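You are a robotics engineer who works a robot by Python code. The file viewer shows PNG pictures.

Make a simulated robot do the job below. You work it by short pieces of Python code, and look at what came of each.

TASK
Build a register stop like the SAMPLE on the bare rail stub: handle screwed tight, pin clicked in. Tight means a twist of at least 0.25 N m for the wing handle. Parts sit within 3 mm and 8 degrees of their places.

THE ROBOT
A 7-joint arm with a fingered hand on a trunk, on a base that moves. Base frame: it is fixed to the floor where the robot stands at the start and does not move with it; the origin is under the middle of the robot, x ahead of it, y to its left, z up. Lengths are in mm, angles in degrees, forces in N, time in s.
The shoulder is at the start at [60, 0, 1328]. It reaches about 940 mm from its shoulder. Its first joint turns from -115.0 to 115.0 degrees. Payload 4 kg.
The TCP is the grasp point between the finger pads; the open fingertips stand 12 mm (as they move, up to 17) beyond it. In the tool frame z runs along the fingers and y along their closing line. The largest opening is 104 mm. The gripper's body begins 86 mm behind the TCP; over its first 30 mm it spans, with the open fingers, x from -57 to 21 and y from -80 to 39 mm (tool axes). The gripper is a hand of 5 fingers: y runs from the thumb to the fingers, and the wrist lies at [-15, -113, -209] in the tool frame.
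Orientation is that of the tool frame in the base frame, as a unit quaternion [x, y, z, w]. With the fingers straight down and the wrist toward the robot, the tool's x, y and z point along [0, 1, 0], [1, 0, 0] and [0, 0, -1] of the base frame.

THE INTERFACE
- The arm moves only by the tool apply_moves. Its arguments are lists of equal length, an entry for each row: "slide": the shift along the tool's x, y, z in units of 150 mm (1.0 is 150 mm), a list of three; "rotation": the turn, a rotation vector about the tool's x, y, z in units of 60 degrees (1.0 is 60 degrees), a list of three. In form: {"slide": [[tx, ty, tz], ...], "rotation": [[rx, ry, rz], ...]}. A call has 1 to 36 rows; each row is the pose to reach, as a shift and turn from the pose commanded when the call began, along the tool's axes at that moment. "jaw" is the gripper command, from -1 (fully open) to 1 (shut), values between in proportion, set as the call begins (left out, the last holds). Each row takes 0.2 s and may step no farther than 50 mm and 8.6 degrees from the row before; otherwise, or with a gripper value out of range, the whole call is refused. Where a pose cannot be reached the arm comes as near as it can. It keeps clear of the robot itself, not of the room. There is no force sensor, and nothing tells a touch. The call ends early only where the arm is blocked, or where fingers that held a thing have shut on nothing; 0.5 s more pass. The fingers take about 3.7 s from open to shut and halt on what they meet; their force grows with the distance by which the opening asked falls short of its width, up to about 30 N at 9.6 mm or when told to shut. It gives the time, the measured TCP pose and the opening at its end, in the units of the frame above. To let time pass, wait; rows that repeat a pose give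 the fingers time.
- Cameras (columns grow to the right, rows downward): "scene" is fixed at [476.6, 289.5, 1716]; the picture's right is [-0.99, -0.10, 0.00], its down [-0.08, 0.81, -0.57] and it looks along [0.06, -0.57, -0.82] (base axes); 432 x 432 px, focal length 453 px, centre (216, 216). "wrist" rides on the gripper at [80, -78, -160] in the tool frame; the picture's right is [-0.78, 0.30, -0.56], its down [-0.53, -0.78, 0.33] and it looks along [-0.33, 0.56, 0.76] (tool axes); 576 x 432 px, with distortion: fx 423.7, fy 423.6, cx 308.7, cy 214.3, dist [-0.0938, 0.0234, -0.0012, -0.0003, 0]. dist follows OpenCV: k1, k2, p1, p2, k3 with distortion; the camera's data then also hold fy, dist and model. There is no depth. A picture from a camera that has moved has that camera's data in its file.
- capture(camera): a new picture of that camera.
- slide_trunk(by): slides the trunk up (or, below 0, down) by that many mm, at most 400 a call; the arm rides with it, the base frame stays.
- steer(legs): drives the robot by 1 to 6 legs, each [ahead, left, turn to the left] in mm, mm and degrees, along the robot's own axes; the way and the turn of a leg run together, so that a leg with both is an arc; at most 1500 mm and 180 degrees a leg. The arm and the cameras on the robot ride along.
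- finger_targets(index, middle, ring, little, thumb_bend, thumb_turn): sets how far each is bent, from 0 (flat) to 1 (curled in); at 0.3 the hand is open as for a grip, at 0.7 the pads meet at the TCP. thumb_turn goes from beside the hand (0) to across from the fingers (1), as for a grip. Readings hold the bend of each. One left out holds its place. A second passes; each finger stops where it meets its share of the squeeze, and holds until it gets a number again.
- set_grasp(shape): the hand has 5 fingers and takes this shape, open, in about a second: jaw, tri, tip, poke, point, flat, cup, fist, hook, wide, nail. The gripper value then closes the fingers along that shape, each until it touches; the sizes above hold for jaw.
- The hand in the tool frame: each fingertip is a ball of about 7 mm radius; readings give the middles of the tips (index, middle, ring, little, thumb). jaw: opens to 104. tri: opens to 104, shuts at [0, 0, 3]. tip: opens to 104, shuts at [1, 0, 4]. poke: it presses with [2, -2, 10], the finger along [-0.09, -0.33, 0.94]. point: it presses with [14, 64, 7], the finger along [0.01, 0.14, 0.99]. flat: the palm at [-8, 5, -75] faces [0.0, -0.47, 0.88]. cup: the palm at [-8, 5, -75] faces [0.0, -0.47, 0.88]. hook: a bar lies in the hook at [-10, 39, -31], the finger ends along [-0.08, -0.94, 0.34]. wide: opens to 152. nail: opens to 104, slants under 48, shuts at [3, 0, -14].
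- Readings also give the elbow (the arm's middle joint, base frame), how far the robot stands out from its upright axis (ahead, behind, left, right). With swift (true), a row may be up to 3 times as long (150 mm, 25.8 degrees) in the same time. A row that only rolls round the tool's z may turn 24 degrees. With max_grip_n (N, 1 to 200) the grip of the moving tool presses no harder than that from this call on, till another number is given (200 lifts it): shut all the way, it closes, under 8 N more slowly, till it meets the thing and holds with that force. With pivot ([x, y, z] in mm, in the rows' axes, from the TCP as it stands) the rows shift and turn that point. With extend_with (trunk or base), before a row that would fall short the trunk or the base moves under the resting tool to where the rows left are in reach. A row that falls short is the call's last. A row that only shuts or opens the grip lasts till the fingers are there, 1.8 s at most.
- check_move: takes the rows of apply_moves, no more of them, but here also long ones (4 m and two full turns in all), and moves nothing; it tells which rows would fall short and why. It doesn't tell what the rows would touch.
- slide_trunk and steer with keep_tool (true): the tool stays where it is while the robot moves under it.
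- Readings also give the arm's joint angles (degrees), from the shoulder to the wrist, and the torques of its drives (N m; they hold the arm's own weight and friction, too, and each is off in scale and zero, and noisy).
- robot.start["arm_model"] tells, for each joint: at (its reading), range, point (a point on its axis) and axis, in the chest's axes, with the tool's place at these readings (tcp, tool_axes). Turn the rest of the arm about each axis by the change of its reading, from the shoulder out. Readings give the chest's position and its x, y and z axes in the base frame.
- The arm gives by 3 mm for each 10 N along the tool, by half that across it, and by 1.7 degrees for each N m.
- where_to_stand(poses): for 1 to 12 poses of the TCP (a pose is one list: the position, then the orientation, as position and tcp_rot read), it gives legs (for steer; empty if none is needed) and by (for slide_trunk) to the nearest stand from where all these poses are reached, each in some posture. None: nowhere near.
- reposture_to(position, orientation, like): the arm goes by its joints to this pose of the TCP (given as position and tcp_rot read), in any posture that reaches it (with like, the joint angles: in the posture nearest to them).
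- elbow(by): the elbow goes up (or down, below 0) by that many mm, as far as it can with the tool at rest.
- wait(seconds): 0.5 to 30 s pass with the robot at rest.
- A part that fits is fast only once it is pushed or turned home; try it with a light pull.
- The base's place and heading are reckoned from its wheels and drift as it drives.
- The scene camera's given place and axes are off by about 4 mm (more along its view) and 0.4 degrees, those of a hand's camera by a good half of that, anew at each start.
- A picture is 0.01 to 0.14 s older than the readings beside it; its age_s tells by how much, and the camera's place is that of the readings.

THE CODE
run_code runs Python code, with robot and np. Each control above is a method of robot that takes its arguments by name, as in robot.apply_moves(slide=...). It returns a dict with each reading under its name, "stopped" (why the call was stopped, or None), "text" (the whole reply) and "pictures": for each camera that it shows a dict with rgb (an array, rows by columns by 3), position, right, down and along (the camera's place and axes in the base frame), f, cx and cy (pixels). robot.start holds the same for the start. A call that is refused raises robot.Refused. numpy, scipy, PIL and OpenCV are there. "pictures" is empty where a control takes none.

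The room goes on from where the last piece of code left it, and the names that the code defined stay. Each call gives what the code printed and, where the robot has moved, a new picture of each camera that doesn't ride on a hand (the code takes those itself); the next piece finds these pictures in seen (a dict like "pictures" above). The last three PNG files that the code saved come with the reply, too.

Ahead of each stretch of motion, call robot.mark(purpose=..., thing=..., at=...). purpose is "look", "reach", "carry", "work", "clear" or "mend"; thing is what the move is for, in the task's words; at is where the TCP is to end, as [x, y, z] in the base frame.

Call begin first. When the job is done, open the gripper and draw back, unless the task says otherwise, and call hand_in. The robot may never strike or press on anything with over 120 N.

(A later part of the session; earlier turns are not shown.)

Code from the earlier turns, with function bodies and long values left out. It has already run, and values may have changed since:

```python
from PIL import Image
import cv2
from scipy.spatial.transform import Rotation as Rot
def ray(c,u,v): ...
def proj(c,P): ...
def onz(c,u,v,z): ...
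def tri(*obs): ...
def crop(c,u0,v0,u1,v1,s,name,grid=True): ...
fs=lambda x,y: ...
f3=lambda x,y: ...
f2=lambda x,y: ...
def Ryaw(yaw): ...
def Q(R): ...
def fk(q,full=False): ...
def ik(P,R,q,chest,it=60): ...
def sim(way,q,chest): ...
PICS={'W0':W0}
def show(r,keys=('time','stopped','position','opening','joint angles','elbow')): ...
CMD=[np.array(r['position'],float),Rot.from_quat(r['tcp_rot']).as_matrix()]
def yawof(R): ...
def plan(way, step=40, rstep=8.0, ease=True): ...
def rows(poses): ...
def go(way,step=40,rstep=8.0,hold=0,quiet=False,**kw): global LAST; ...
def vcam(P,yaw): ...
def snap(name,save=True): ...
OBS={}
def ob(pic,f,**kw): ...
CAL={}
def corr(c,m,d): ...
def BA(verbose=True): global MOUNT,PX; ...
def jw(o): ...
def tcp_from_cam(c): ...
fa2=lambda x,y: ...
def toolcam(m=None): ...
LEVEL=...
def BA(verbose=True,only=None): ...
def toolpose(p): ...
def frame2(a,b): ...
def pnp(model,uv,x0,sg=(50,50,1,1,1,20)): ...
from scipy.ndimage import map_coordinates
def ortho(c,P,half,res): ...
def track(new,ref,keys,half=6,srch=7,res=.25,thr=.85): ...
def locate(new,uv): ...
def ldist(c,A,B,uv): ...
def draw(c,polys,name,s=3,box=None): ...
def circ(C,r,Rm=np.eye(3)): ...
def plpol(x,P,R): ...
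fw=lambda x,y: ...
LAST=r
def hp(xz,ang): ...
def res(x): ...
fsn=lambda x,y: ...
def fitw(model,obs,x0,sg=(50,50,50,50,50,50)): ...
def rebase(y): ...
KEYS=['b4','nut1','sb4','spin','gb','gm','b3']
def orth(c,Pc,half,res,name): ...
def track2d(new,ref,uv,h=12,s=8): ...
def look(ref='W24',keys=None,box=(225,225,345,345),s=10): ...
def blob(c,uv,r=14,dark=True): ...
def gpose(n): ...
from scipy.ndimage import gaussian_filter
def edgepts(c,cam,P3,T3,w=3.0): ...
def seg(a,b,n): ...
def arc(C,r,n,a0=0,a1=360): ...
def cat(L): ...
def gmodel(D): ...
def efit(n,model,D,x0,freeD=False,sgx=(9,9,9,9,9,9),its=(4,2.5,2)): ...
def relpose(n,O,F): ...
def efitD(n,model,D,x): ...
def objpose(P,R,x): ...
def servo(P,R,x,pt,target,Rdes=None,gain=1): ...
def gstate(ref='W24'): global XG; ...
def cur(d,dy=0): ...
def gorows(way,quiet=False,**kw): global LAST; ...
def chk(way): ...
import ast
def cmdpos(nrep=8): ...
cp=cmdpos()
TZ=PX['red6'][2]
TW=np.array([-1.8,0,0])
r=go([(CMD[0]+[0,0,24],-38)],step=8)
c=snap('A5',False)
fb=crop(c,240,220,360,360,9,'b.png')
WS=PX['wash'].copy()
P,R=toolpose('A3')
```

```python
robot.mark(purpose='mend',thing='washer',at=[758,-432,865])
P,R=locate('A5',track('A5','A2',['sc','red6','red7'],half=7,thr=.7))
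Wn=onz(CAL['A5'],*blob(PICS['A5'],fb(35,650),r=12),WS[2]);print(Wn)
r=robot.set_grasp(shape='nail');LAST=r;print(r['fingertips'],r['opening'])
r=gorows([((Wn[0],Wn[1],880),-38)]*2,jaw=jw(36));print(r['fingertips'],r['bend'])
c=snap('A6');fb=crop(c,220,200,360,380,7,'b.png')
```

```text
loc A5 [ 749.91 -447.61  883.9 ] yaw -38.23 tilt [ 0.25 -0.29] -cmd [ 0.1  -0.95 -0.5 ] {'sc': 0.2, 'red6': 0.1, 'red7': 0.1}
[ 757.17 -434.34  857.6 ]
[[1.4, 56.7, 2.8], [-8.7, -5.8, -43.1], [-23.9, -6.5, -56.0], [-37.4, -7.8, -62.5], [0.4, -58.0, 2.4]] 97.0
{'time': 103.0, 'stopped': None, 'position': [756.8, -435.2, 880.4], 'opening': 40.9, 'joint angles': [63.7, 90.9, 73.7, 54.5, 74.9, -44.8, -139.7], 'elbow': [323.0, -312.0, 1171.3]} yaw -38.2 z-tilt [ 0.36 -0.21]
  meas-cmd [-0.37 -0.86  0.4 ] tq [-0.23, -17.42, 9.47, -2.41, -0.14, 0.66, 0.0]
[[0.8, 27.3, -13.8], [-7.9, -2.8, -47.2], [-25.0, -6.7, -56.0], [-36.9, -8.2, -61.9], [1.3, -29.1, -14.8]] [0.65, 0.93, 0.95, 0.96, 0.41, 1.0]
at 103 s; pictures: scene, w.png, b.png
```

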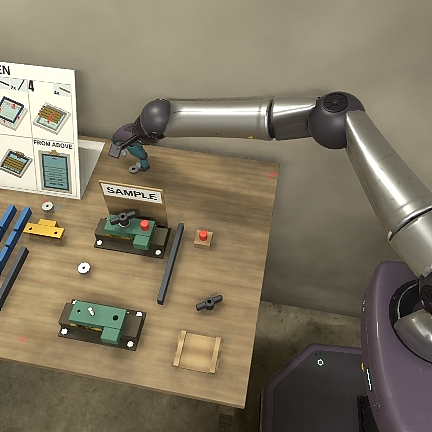

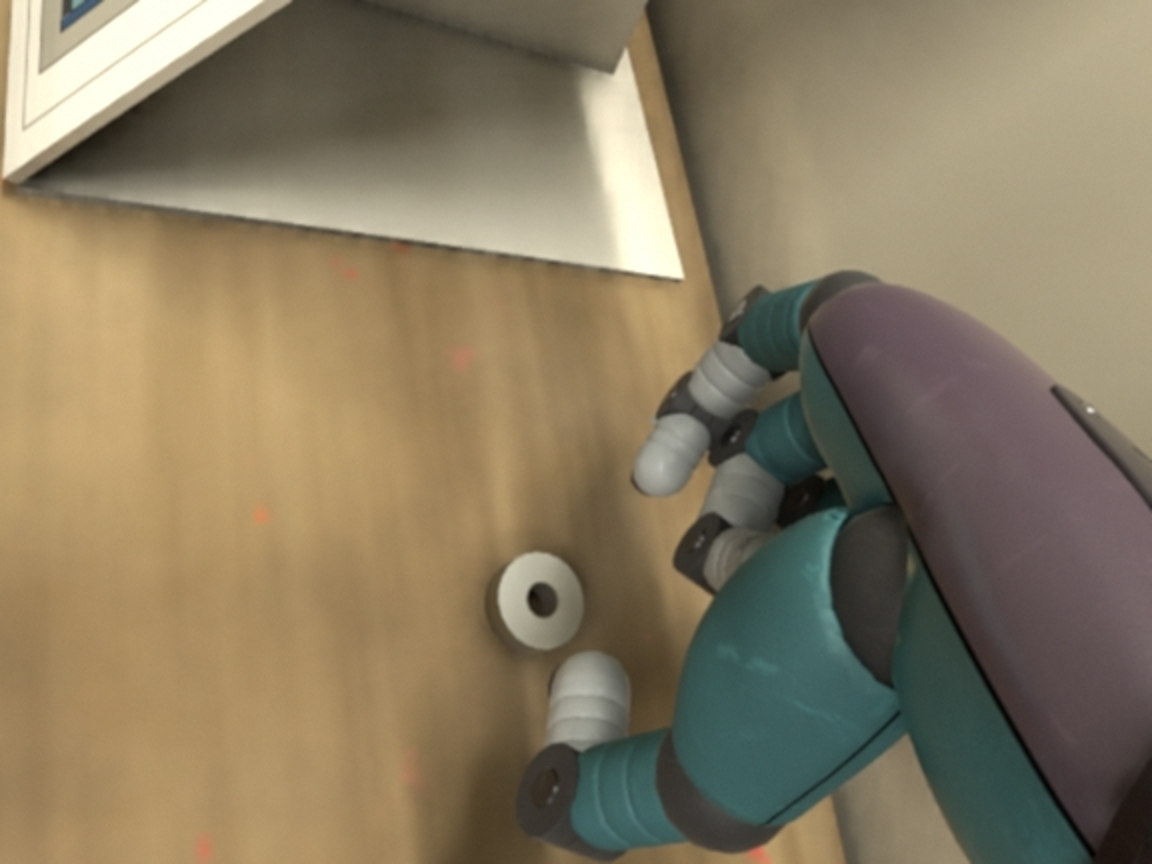

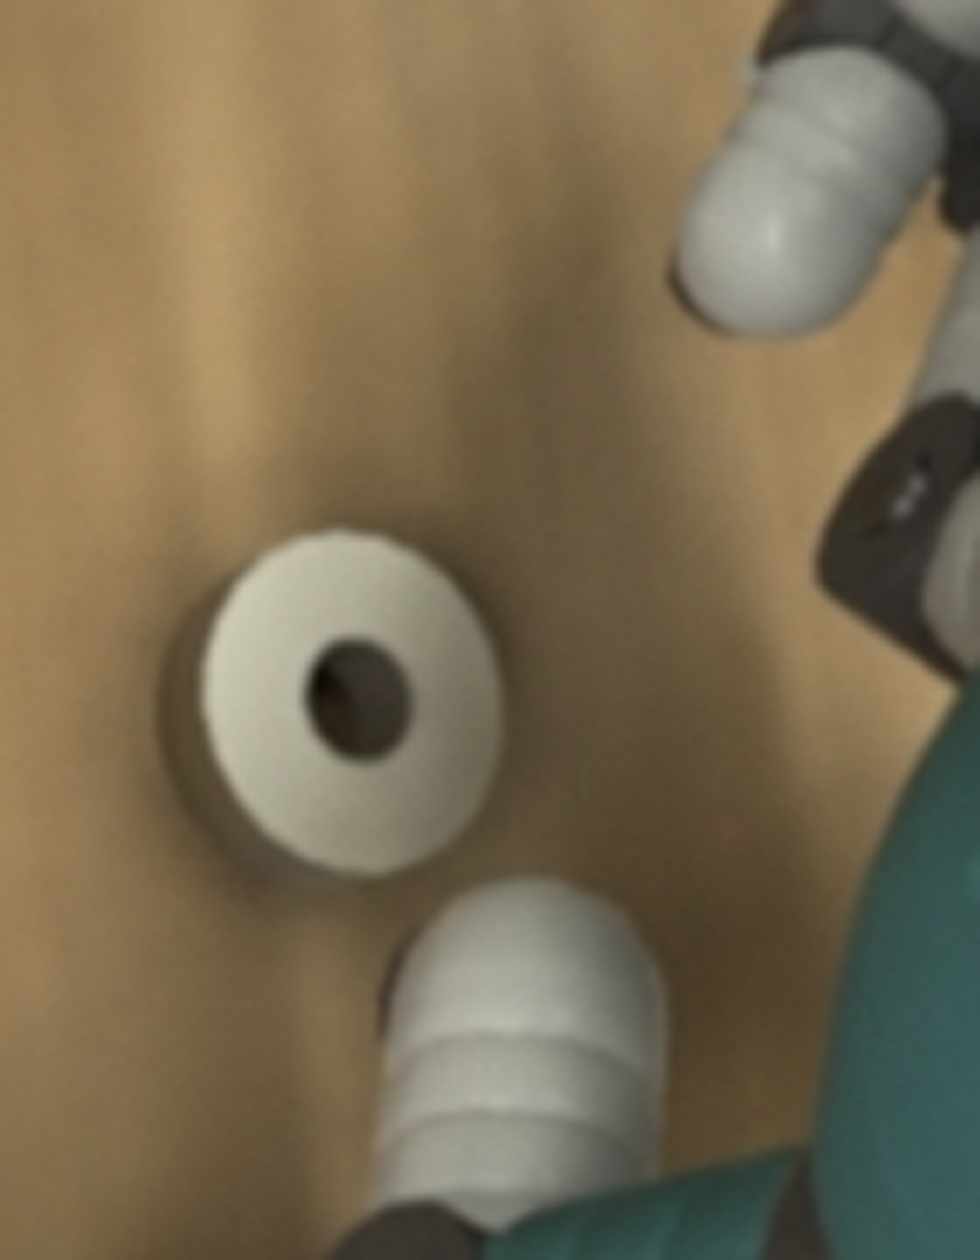

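```python
P,R=locate('A6',track('A6','A2',['sc','red6','red7'],half=7,thr=.7))
Wn=onz(CAL['A6'],*blob(PICS['A6'],fb(358,699),r=12),WS[2]);print(Wn,R.T@(Wn-P))
t=toolcam();print(onz(t,*fb(775,243),-13.8),onz(t,*fb(532,1005),-14.8))
pin_c=np.array([1.8,-0.3,0])
tg=Wn-Ryaw(-38)@pin_c;CMD[0]=CMD[0]+(P-CMD[0])*.7
r=go([((tg[0],tg[1],865),-38),((tg[0],tg[1],846),-38)],step=10)
c=snap('A7');fb=crop(c,240,200,380,380,7,'b.png');print(r['fingertips'])
P,R=locate('A7',track('A7','A3',['sc','red6','red7'],half=7,thr=.7));print(R.T@(Wn-P),proj(CAL['A7'],Wn))
print(onz(t,*blob(c,proj(CAL['A7'],Wn)[0],r=14),(R.T@(Wn-P))[2]))
```

```text
loc A6 [ 757.37 -434.23  879.46] yaw -38.27 tilt [ 0.22 -0.31] -cmd [ 0.2   0.11 -0.54] {'sc': 0.1, 'red6': 0.0, 'red7': 0.1}
[ 757.79 -432.83  857.6 ] [ 1.4  -0.68 21.85]
[  0.65  27.16 -13.8 ] [  0.43 -27.09 -14.8 ]
{'time': 104.5, 'stopped': None, 'position': [757.3, -435.2, 845.7], 'opening': 36.5, 'joint angles': [62.8, 93.7, 72.0, 52.5, 73.6, -42.0, -139.1], 'elbow': [323.9, -313.1, 1155.5]} yaw -38.3 z-tilt [ 0.2  -0.16]
  meas-cmd [ 0.38 -0.77 -0.3 ] tq [-0.29, -17.56, 8.77, -2.59, -0.18, 0.77, 0.04]
[[2.3, 24.6, -14.6], [-7.9, -2.8, -47.2], [-25.5, -7.4, -54.5], [-36.9, -8.2, -61.9], [1.0, -26.0, -15.9]]
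loc A7 [ 756.45 -434.92  846.16] yaw -38.28 tilt [ 0.22 -0.21] -cmd [-0.46 -0.49  0.16] {'sc': 0.2, 'red6': 0.2, 'red7': 0.4}
[  2.47  -0.19 -11.45] [[307.04 284.13]]
[  0.28  -0.25 -11.45]
at 105 s; pictures: scene, w.png, b.png
```

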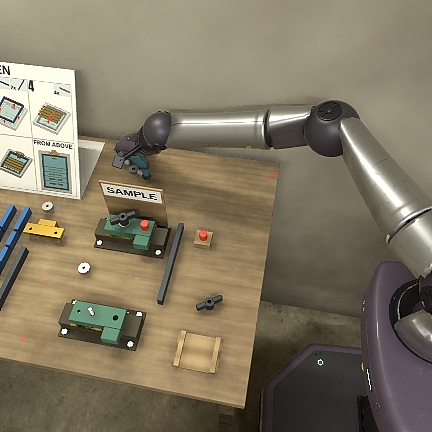

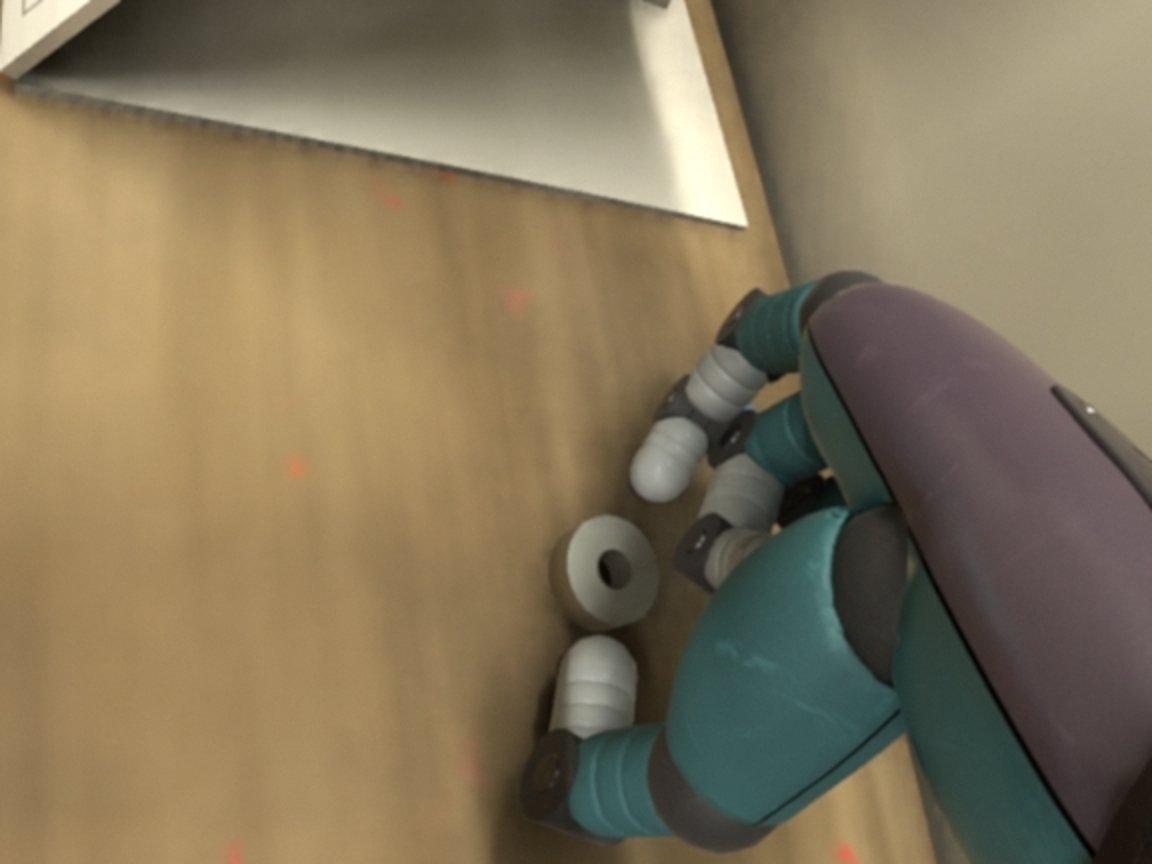

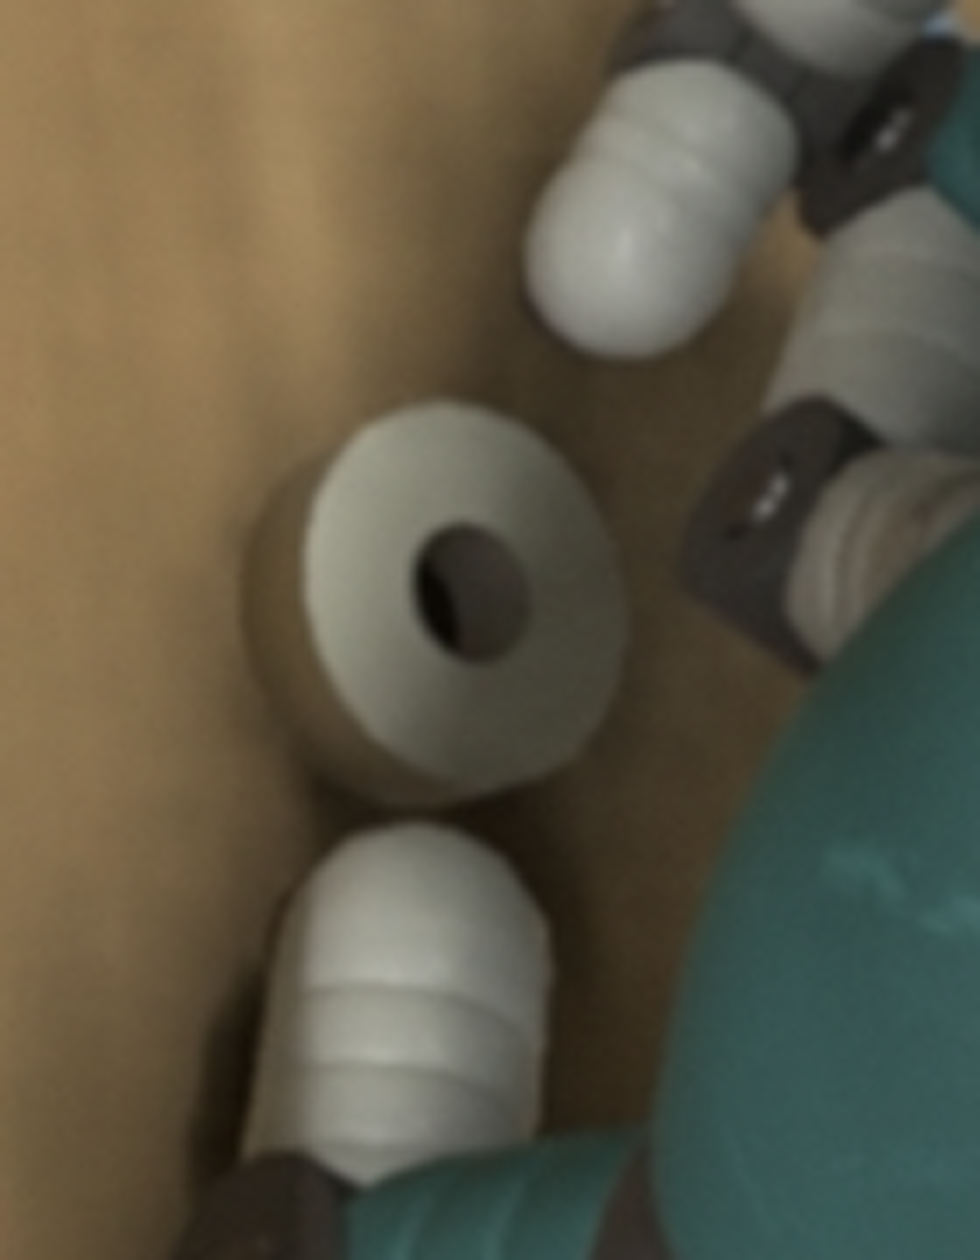

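```python
r=gorows([cur((0.4,0.5,-2.5)),cur((0.4,0.5,-5.2))]);print(r['fingertips'])
c=snap('A8',False);crop(c,240,200,380,380,6,'a.png');P,R=locate('A8',track('A8','A3',['sc','red6','red7'],half=7,thr=.7))
r=gorows([cur((0,0,0))],jaw=1,max_grip_n=5);print(r['fingertips'])
c=snap('A9',False);fb=crop(c,240,200,380,380,7,'b.png');P,R=locate('A9',track('A9','A3',['sc','red6','red7'],half=7,thr=.7))
```

```text
{'time': 105.6, 'stopped': None, 'position': [757.5, -435.3, 842.6], 'opening': 35.9, 'joint angles': [62.4, 94.1, 71.8, 51.8, 73.5, -41.5, -139.1], 'elbow': [331.8, -308.1, 1153.5]} yaw -38.2 z-tilt [ 0.25 -0.26]
  meas-cmd [ 0.18 -1.37  1.8 ] tq [-0.79, -15.62, 7.71, -1.89, 0.0, 0.41, -0.01]
[[2.3, 24.6, -14.6], [-7.9, -2.8, -47.2], [-25.5, -7.4, -54.5], [-36.9, -8.2, -61.9], [1.2, -26.5, -14.6]]
loc A8 [ 757.9  -434.61  842.29] yaw -38.29 tilt [ 0.41 -0.27] -cmd [ 0.58 -0.68  1.49] {'sc': 0.2, 'red6': 0.1, 'red7': 0.3}
{'time': 107.3, 'stopped': None, 'position': [757.6, -435.5, 842.5], 'opening': 19.9, 'joint angles': [62.4, 94.1, 71.8, 51.8, 73.5, -41.5, -139.0], 'elbow': [331.8, -308.1, 1153.5]} yaw -38.2 z-tilt [ 0.3  -0.36]
  meas-cmd [ 0.28 -1.57  1.7 ] tq [-0.39, -16.01, 7.11, -1.05, -0.03, 0.44, 0.03]
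[[2.3, 16.0, -14.2], [-8.2, -2.9, -53.1], [-24.6, -7.2, -61.1], [-35.7, -7.8, -67.0], [1.8, -17.2, -14.3]]
loc A9 [ 758.03 -434.78  842.05] yaw -38.28 tilt [ 0.47 -0.29] -cmd [ 0.72 -0.85  1.25] {'sc': 0.2, 'red6': 0.1, 'red7': 0.4}
at 107 s; pictures: scene, a.png, b.png
```

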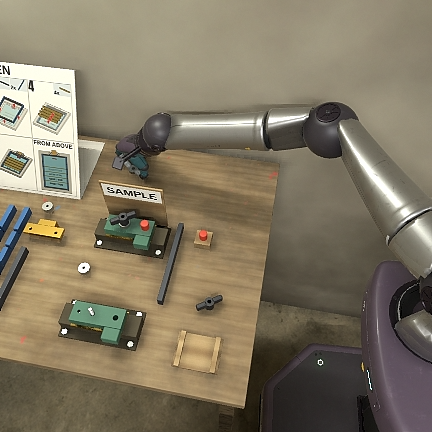

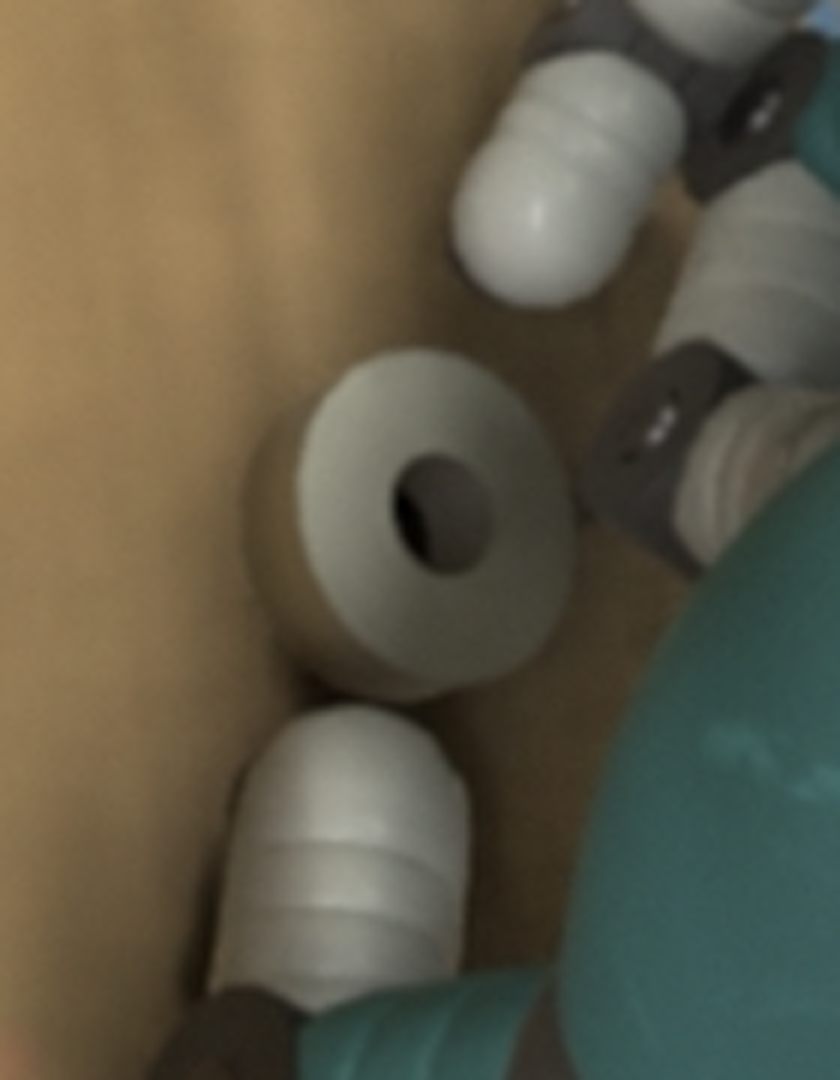

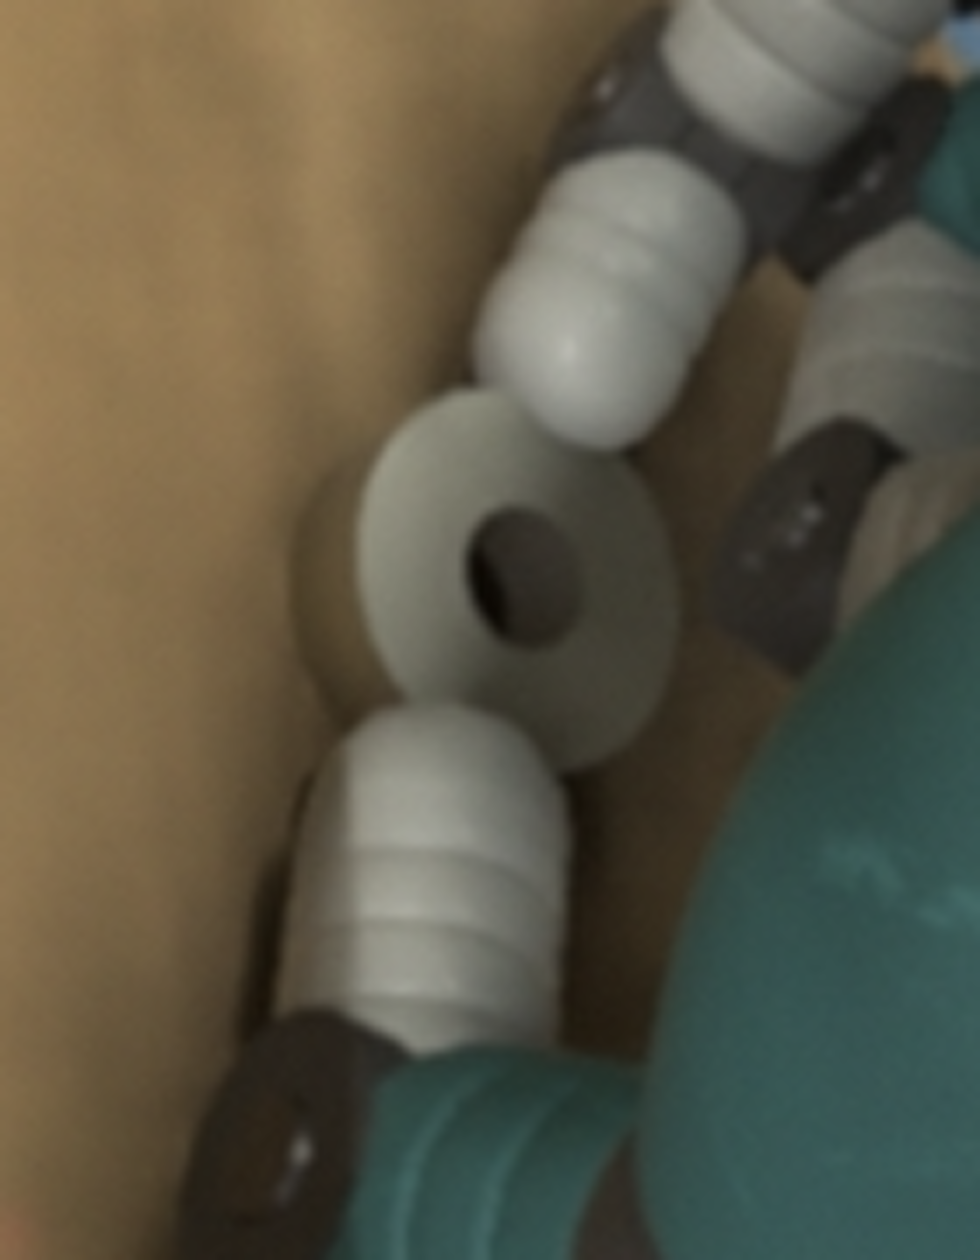

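```python
robot.mark(purpose='carry',thing='washer',at=[746.5,-25,900])
r=gorows([cur((0,0,z)) for z in (4,12,20)]);print(r['fingertips'])
c=snap('A10',False);fb=crop(c,240,200,380,380,7,'b.png')
```

```text
{'time': 108.6, 'stopped': None, 'position': [756.4, -435.0, 862.6], 'opening': 19.4, 'joint angles': [63.2, 92.1, 72.2, 53.8, 74.4, -43.0, -138.9], 'elbow': [322.3, -312.1, 1165.3]} yaw -38.15 z-tilt [ 0.2  -0.16]
  meas-cmd [-0.92 -1.07  1.8 ] tq [-0.12, -18.35, 9.53, -2.18, -0.12, 0.65, -0.01]
[[2.4, 15.9, -12.0], [-8.1, -4.4, -54.2], [-24.6, -5.7, -63.0], [-36.7, -6.6, -66.4], [3.0, -19.4, -15.5]]
at 109 s; pictures: scene, b.png
```

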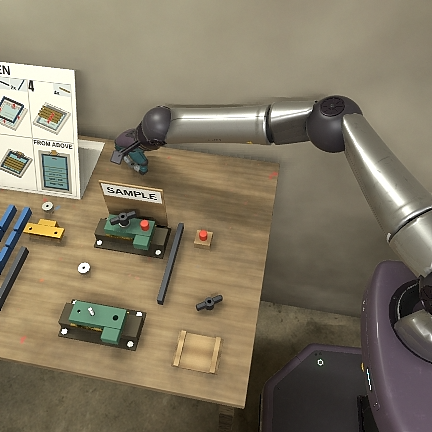

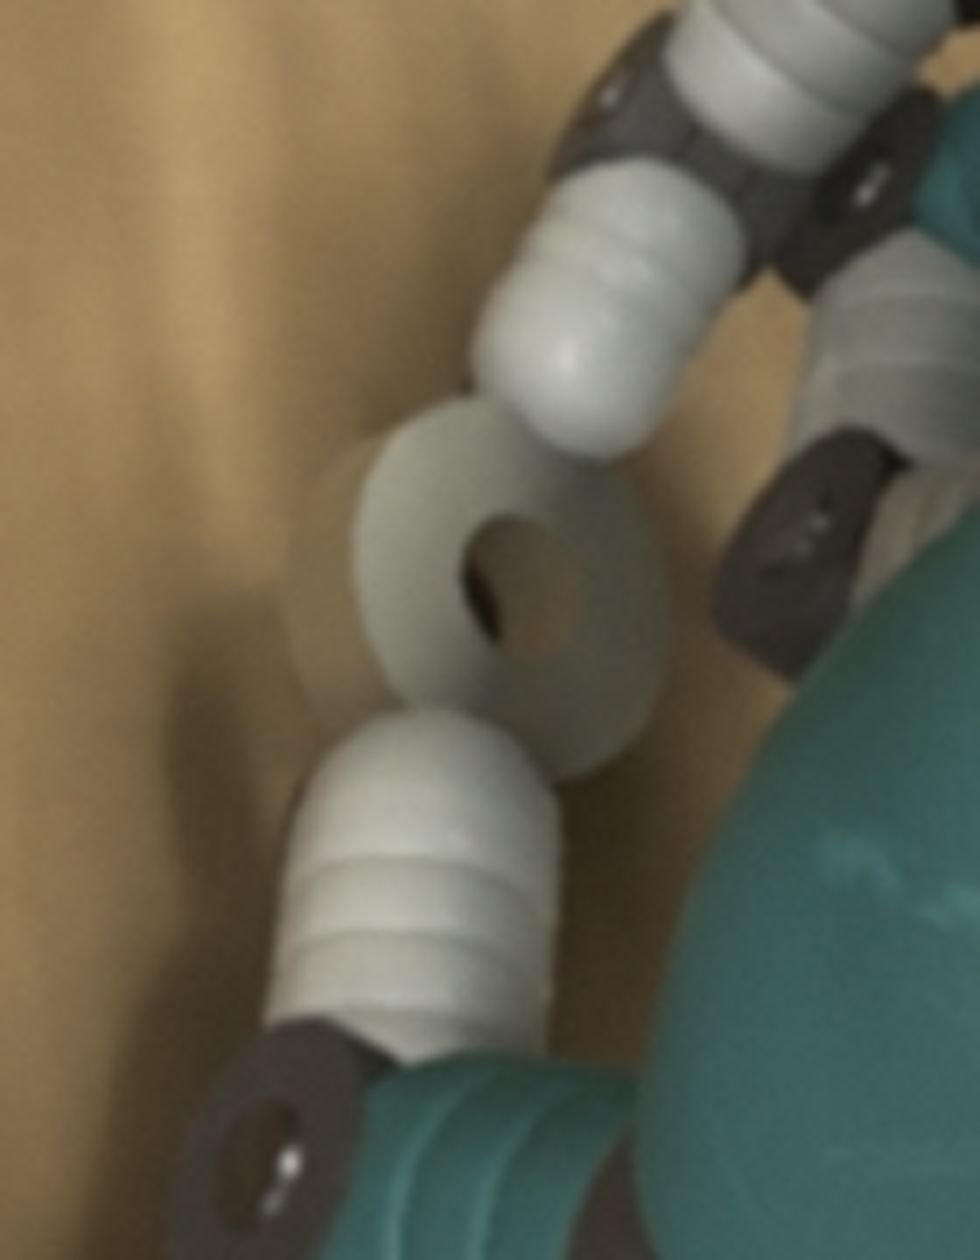

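```python
STUD=PX['stud'].copy();tg=STUD-Ryaw(-38)@np.array([2,-1,0])
way=[((757,-430,930),-38),((755,-385,1005),-38),((750,-230,1008),-38),((tg[0],tg[1]-25,965),-38),((tg[0],tg[1]-8,940),-38)]
if chk(way):
    r=go(way,step=32);print(r['fingertips'])
    c=snap('B1');fb=crop(c,220,210,380,370,8,'b.png')
```

```text
9 every row is in reach
{'time': 113.2, 'stopped': None, 'position': [745.1, -38.7, 936.8], 'opening': 19.4, 'joint angles': [41.4, 76.7, 71.9, 94.0, 63.3, -73.3, -81.2], 'elbow': [420.9, -225.7, 1259.4]} yaw -38.3 z-tilt [ 0.3  -0.36]
  meas-cmd [-0.98 -3.42 -3.2 ] tq [0.32, -14.6, 10.41, -3.25, -0.43, 0.14, -0.01]
[[2.4, 15.9, -12.0], [-8.1, -4.4, -54.2], [-24.6, -5.7, -63.0], [-36.7, -6.6, -66.4], [3.0, -19.4, -15.5]]
at 113 s; pictures: scene, w.png, b.png
```

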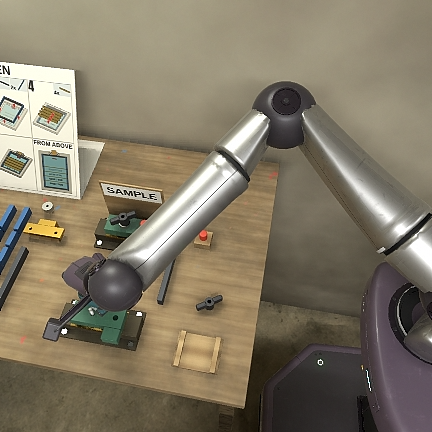

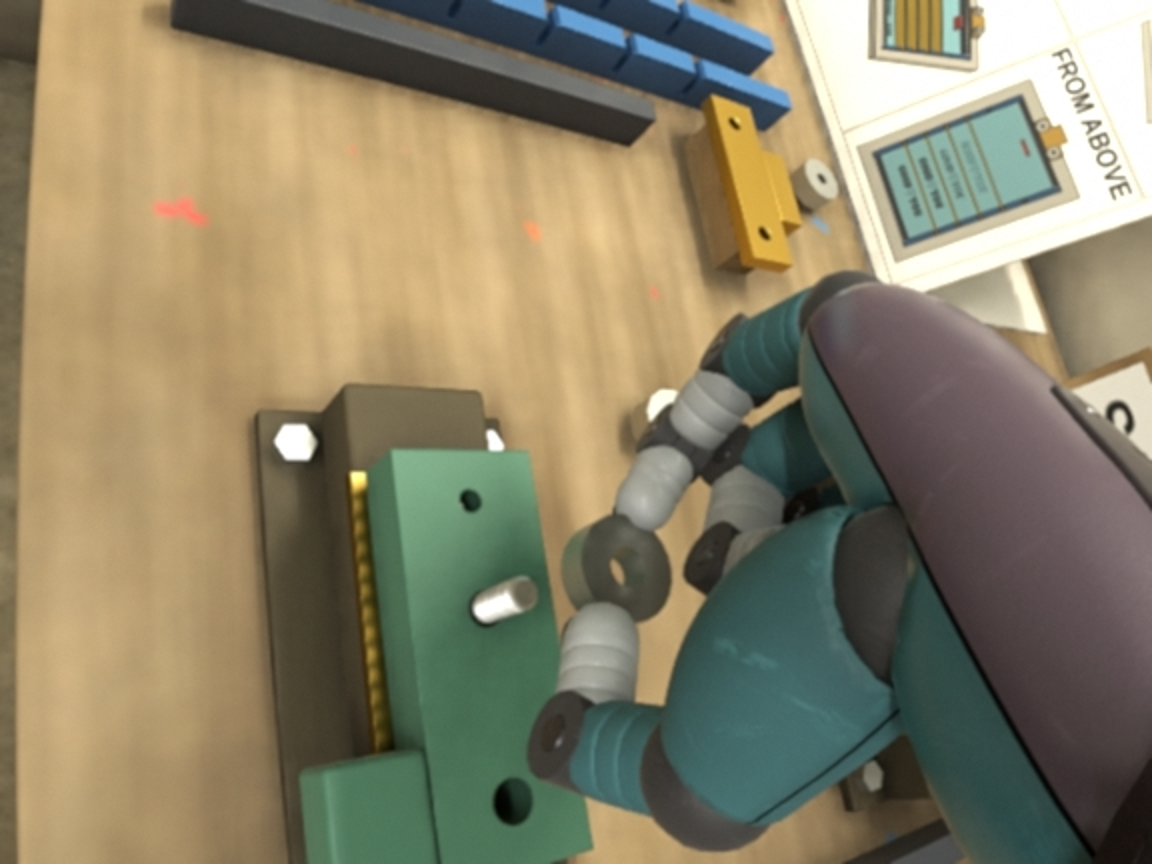

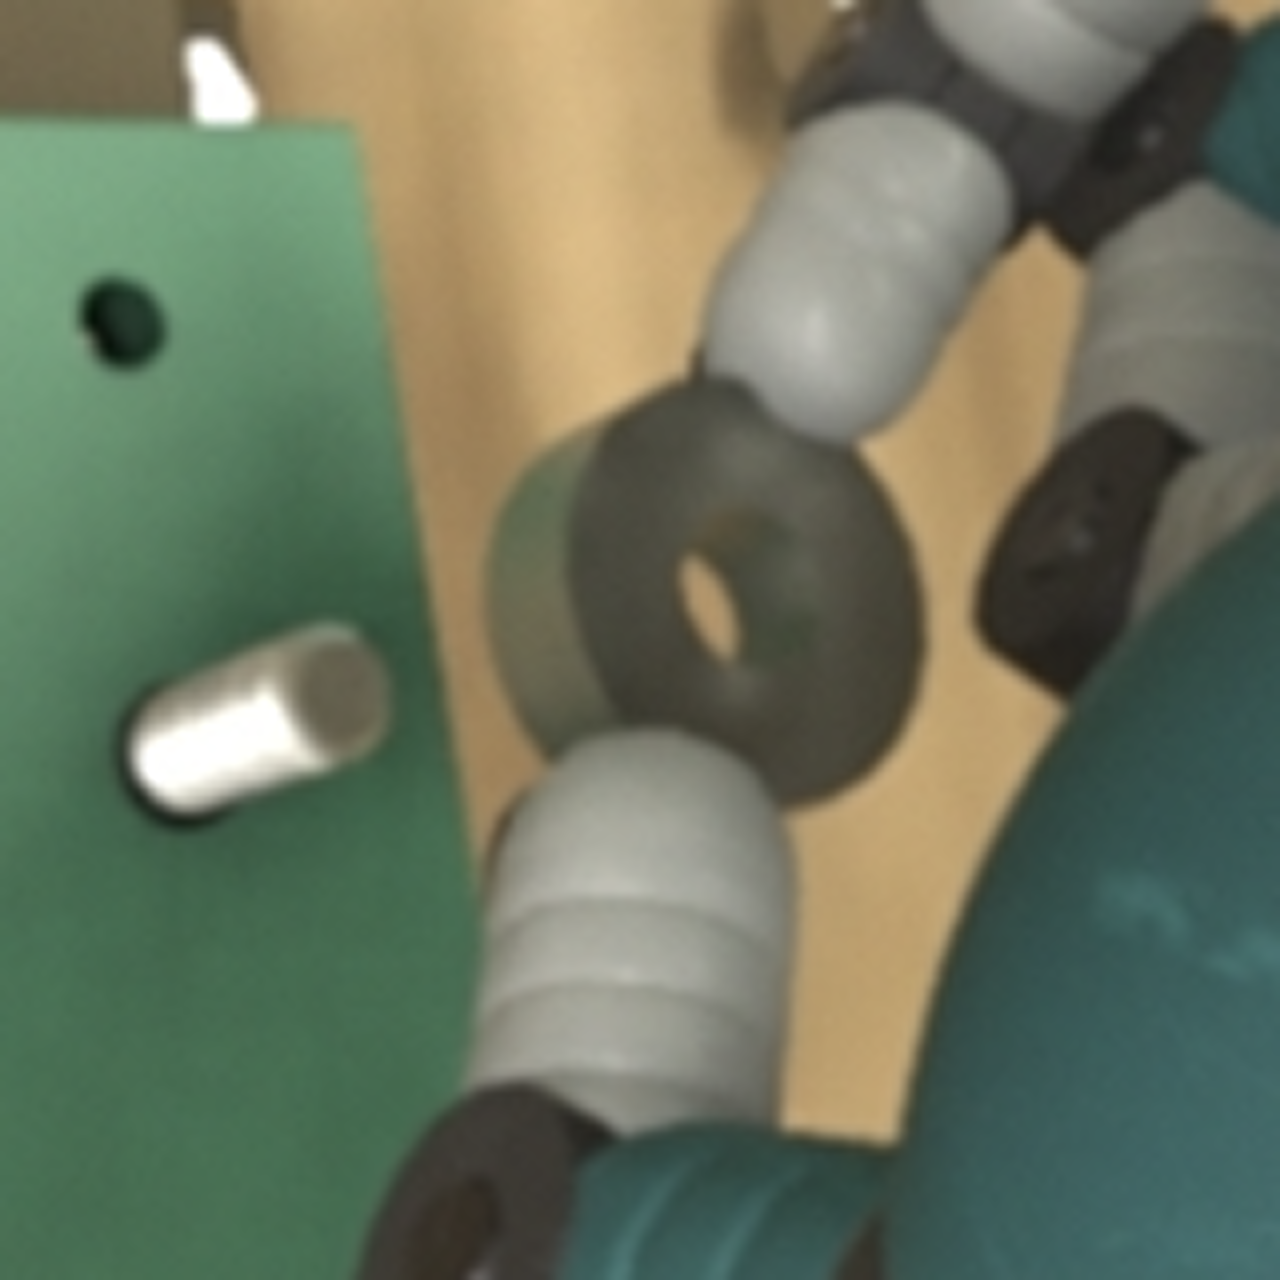

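```python
ob('B1',fb,stud=(335,694),ns=(123,324));ob('B1',f2,b4=(295.5,442),nb=(513,801),nut2=(822,179),sb3=(873,776),red3=(532,231))
OBS['B1','nb']=blob(PICS['B1'],OBS['B1','nb'],r=16);OBS['B1','b4']=blob(PICS['B1'],OBS['B1','b4'],r=16,dark=False)
OBS['W24','red3']=f2(93,171);OBS['W24','red9']=f2(253,105);OBS['B1','red9']=f2(655,293);LEVEL[3].append('red9')
for k,v in track('W46','W30',KEYS).items():OBS['W46',k]=v
OBS['W46','ns']=blob(PICS['W46'],(155+350/4,170+281/4),r=12);OBS['W46','stud']=(155+660.5/4-.5,170+408.5/4-.5)
BA(only=['B1','W46','stud','ns','b4','red3','nut2']);STUD=PX['stud'].copy()
PX['nb']=onz(CAL['B1'],*OBS['B1','nb'],PX['ns'][2]);print(PX['nb'],np.linalg.norm(PX['nb']-PX['ns']))
def wmodel(D):
    ro,ri,h,h2=D
    return cat([arc((0,0,0),ro,22,-55,65),arc((0,0,0),ro,18,140,225),arc((0,0,h),ro,20,-55,35),arc((0,0,0),ri,7,-80,-10),arc((0,0,h2),ri,7,105,170)])
xa=relpose('A8',Wn,Ryaw(-38));print(xa)
for n,O in [('A2',WS),('A3',WS),('A6',Wn),('A7',Wn),('A8',Wn)]:
    efit(n,wmodel,[12.2,4.4,8,8],relpose(n,O,Ryaw(-38)),freeD=True,sgx=(3,3,.05,.1,.1,.01))
```

```text
mount [ 0.64  0.17 -1.39 -0.    0.17 -0.07] sd [0.56 0.48 0.81 0.07 0.07 0.07]
B1 [-0.38 -0.07 -0.64  0.03  0.    0.05]
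W46 [-0.6   0.66  0.22  0.07 -0.01 -0.04]
b4 [807.07   0.68 860.97] [0.53 0.5  0.98]
ns [774.08 -27.21 904.95] [0.52 0.53 1.02]
nut2 [ 934.17 -292.83  864.93] [0.76 0.79 1.14]
red3 [ 892.88 -109.51  849.42] [0.65 0.63 1.02]
stud [746.48 -25.14 924.88] [0.47 0.46 0.94]
big {('W2', 'red3'): [-1.1, -0.4]}
[700.55 -20.68 904.95] 73.81990584055862
[  1.27  -1.13 -15.29   0.51  -0.    -0.3 ]
A2 pose [-1.57  0.03 33.42  0.17  0.2  -0.31] sd [0.03 0.05 0.05 0.1  0.1  0.01] n 71 / 74 med 0.09 [12.03  4.2   7.97  7.46]
A3 pose [-1.56 -0.7   4.45  2.28  0.05 -0.27] sd [0.04 0.05 0.05 0.1  0.1  0.01] n 74 / 74 med 0.1 [11.99  4.18  8.19  7.95]
A6 pose [ 1.59 -0.8  21.89  0.38  0.12 -0.28] sd [0.03 0.05 0.05 0.1  0.1  0.01] n 73 / 74 med 0.1 [12.05  4.16  7.68  7.35]
A7 pose [  2.52  -0.33 -11.42   0.33   0.08  -0.29] sd [0.04 0.05 0.05 0.1  0.1  0.01] n 74 / 74 med 0.09 [12.04  4.24  7.91  7.88]
A8 pose [  1.47  -1.19 -15.29   0.54   0.01  -0.3 ] sd [0.04 0.05 0.05 0.1  0.1  0.01] n 72 / 74 med 0.1 [12.02  4.15  7.91  7.73]
at 113 s; pictures: none, as the robot has not moved
```

```python
WD=[12.03,4.2,7.95,7.8]
for n in ['A9','A10','B1']:XW,_=efit(n,wmodel,WD,[1.3,-.8,-15,0,1,0],sgx=(3,3,1.5,6,6,.01))
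def drawm(n,model,D,x,name,box=(260,235,360,335),s=12):
    t=toolcam();Rm=Rot.from_rotvec(np.radians(x[3:])).as_matrix();uv=proj(t,model(D)[0]@Rm.T+x[:3])
    im=cv2.resize(np.ascontiguousarray(PICS[n]['rgb'][box[1]:box[3],box[0]:box[2]]),None,fx=s,fy=s,interpolation=cv2.INTER_CUBIC)
    im=((im/255.)**.75*255).astype(np.uint8)
    for u in uv:cv2.circle(im,(int((u[0]-box[0]+.5)*s),int((u[1]-box[1]+.5)*s)),2,(255,0,255),-1)
    Image.fromarray(im).save(name)
drawm('B1',wmodel,WD,XW,'a.png')
P,R=toolpose('B1');O,Ro=objpose(P,R,XW);print(P,P-CMD[0],O+Ro@[0,0,8]-STUD,np.degrees(Ro[:2,2]))
```

```text
A9 pose [  1.51   0.27 -15.45   0.71  -0.02  -0.  ] sd [0.15 0.16 0.31 0.42 0.33 0.01] n 71 / 74 med 0.09 
A10 pose [  1.44  -0.06 -14.98   2.79   0.28  -0.  ] sd [0.14 0.16 0.29 0.43 0.31 0.01] n 62 / 74 med 0.1 
B1 pose [  0.76   0.58 -13.73   1.53   0.4   -0.  ] sd [0.16 0.17 0.32 0.62 0.37 0.01] n 74 / 74 med 0.19 
[744.54 -37.64 935.81] [-1.54 -2.36 -4.19] [ -1.18 -12.05  16.66] [-0.7   0.95]
at 113 s; pictures: a.png
```

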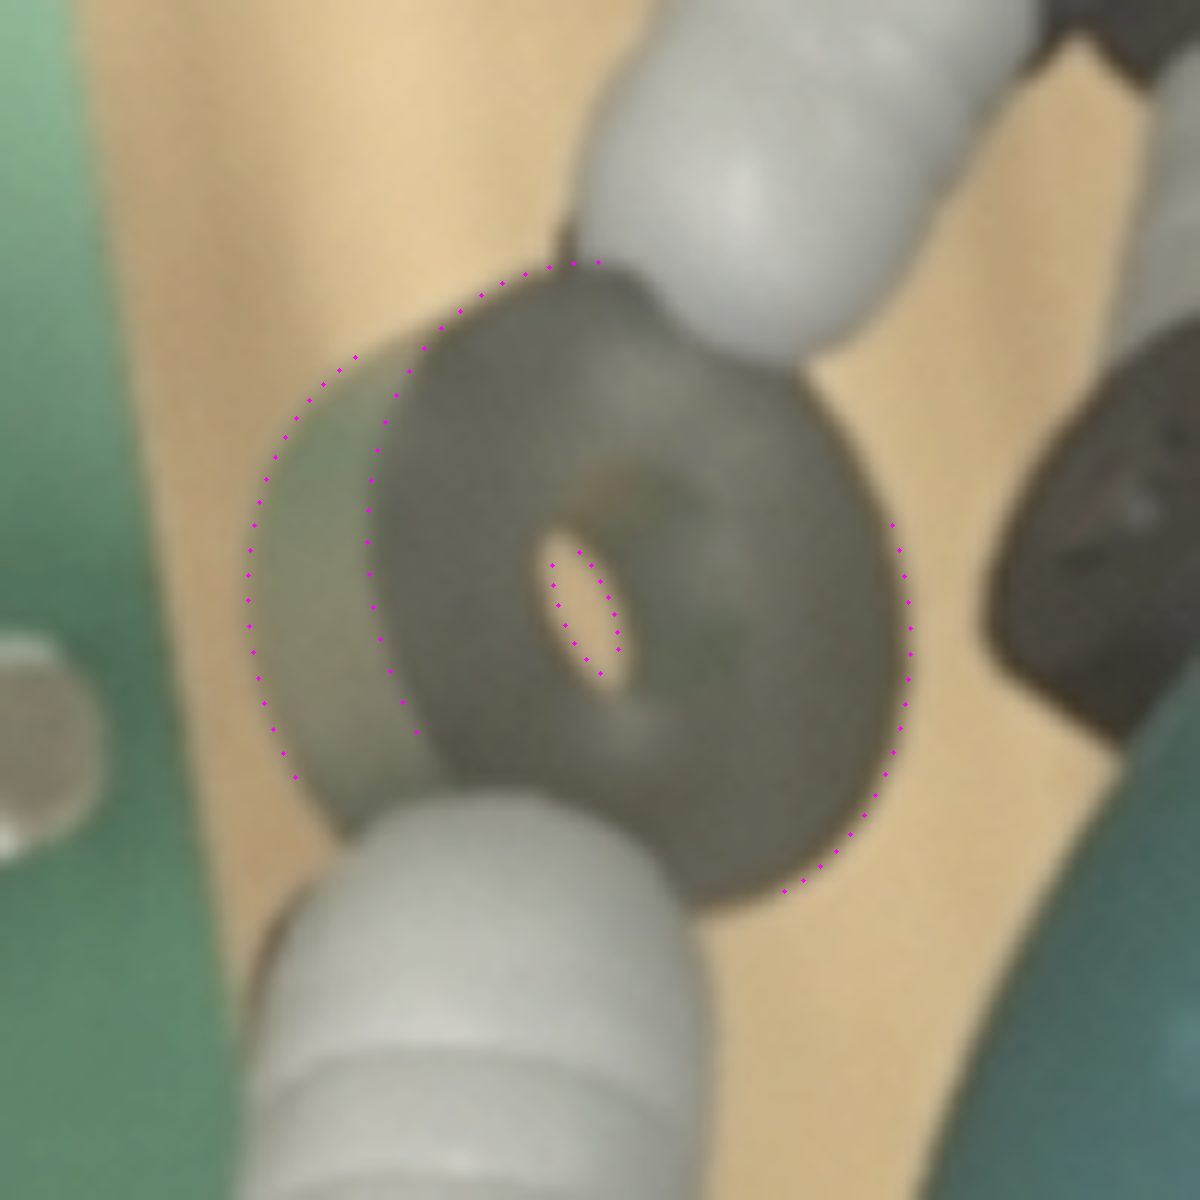

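```python
GAM=[2.2]
def edgepts(c,cam,P3,T3,w=3.0):
    uv=proj(cam,P3);d=proj(cam,P3+T3*0.2)-uv;d/=np.linalg.norm(d,axis=1)[:,None];nrm=np.c_[-d[:,1],d[:,0]]
    s=np.arange(-w,w+.01,.1);im=gaussian_filter((c['rgb']/255.)**GAM[0],(.6,.6,0))
    U=uv[:,None,:]+s[None,:,None]*nrm[:,None,:]
    I=np.stack([map_coordinates(im[...,k],[U[...,1],U[...,0]],order=3,mode='nearest') for k in range(3)],-1)
    g=np.linalg.norm(np.gradient(I,axis=1),axis=2);i=g.argmax(1)
    g2=np.linalg.norm(np.gradient(255*np.clip(I,0,1)**(1/GAM[0]),axis=1),axis=2)*10
    ok=(i>1)&(i<len(s)-2)&(g2.max(1)>5)&(uv[:,1]<429)&(uv[:,1]>2)
    return uv+s[i][:,None]*nrm,nrm,ok
Ds=[efit(n,wmodel,[12.2,4.4,8,8],relpose(n,O_,Ryaw(-38)),freeD=True,sgx=(3,3,.05,.1,.1,.01))[1] for n,O_ in [('A3',WS),('A7',Wn),('A8',Wn)]]
WD=np.mean(Ds,0)
for n in ['A9','A10','B1']:XW,_=efit(n,wmodel,WD,[1.3,-.8,-15,0,1,0],sgx=(3,3,1.5,6,6,.01))
```

```text
A3 pose [-1.57 -0.7   4.45  2.27  0.05 -0.27] sd [0.04 0.05 0.05 0.1  0.1  0.01] n 73 / 74 med 0.11 [11.91  4.54  8.45  7.99]
A7 pose [  2.5   -0.29 -11.42   0.32   0.09  -0.29] sd [0.04 0.05 0.05 0.1  0.1  0.01] n 74 / 74 med 0.09 [11.98  4.61  8.2   8.13]
A8 pose [  1.46  -1.2  -15.29   0.54   0.02  -0.3 ] sd [0.04 0.05 0.05 0.1  0.1  0.01] n 73 / 74 med 0.1 [11.95  4.45  8.14  7.75]
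A9 pose [  1.49   0.32 -15.45   0.9   -0.27   0.  ] sd [0.13 0.14 0.26 0.37 0.28 0.01] n 74 / 74 med 0.09 
A10 pose [  1.45  -0.02 -15.02   2.97   0.04  -0.  ] sd [0.15 0.16 0.3  0.4  0.31 0.01] n 67 / 74 med 0.11 
B1 pose [  1.58  -0.16 -15.32   3.78  -0.39  -0.  ] sd [0.13 0.14 0.25 0.4  0.3  0.01] n 72 / 74 med 0.09
at 113 s; pictures: none, as the robot has not moved
```

```python
KB=['b4','ns','nb','nut2','sb3','red3','red9']
def wstate(ref='B1'):
    global XW
    n,P,R,f=look(ref,KB,box=(230,215,370,355),s=8);XW,_=efit(n,wmodel,WD,XW,sgx=(3,3,.5,4,4,.01));O,Ro=objpose(P,R,XW)
    print('hole bottom - stud',O+Ro@[0,0,8]-STUD,'tilt',np.degrees(Ro[:2,2]));return P,R
r=go([servo(P,R,XW,(0,0,8),STUD+[0,0,6],Ryaw(-38)),servo(P,R,XW,(0,0,8),STUD+[0,0,1.8],Ryaw(-38))],step=6)
P,R=wstate()
```

```text
{'time': 114.6, 'stopped': None, 'position': [748.4, -25.8, 923.3], 'opening': 19.4, 'joint angles': [39.2, 77.7, 69.4, 94.9, 58.3, -73.2, -76.1], 'elbow': [431.1, -216.3, 1249.4]} yaw -37.91 z-tilt [ 2.95 -1.87]
  meas-cmd [ 0.36 -1.13 -0.28] tq [0.17, -14.18, 10.05, -2.38, -0.58, 0.08, 0.04]
loc W47 [748.23 -26.58 921.41] yaw -37.87 tilt [ 3.12 -1.93] -cmd [ 0.2  -1.91 -2.18] {'b4': 0.2, 'ns': 0.2, 'nut2': 0.3, 'sb3': 0.2, 'red3': 0.3, 'red9': 0.3}
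W47 pose [  1.56  -0.16 -15.33   3.56  -0.28  -0.  ] sd [0.12 0.13 0.24 0.44 0.32 0.01] n 72 / 74 med 0.11 
hole bottom - stud [1.78 0.41 3.83] tilt [0.14 0.03]
at 115 s; pictures: scene, a.png
```

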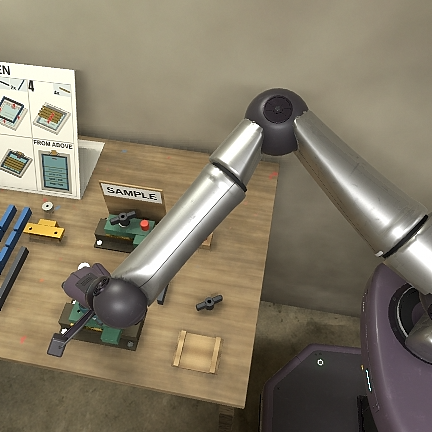

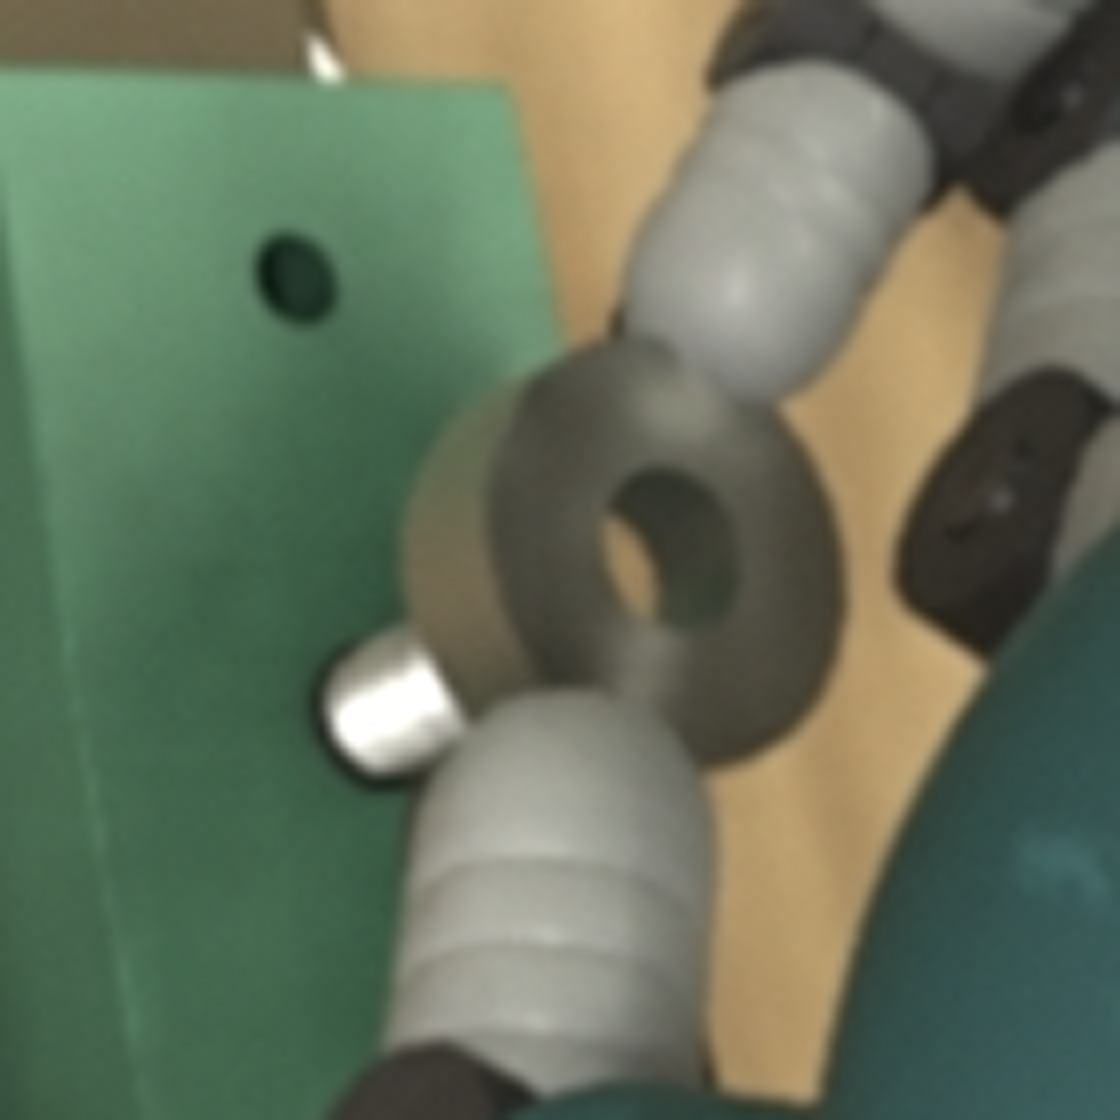

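```python
r=go([servo(P,R,XW,(0,0,8),STUD+[0,0,1.0])],step=4)
P,R=wstate()
```

```text
{'time': 115.2, 'stopped': None, 'position': [748.6, -27.2, 919.2], 'opening': 19.4, 'joint angles': [39.2, 77.9, 69.1, 95.1, 58.0, -73.1, -75.8], 'elbow': [430.5, -216.8, 1250.0]} yaw -37.91 z-tilt [ 3.21 -1.87]
  meas-cmd [ 2.34 -2.12 -1.56] tq [0.13, -14.05, 10.05, -2.28, -0.59, 0.07, 0.07]
loc W48 [747.41 -27.18 918.39] yaw -37.87 tilt [ 3.24 -1.88] -cmd [ 1.15 -2.09 -2.37] {'b4': 0.2, 'ns': 0.1, 'nut2': 0.2, 'red3': 0.4, 'red9': 0.1}
W48 pose [  1.51  -0.12 -15.27   2.91  -0.12  -0.  ] sd [0.12 0.13 0.23 0.37 0.27 0.01] n 67 / 74 med 0.09 
hole bottom - stud [ 1.03 -0.29  0.75] tilt [ 0.88 -0.19]
at 115 s; pictures: scene, a.png
```

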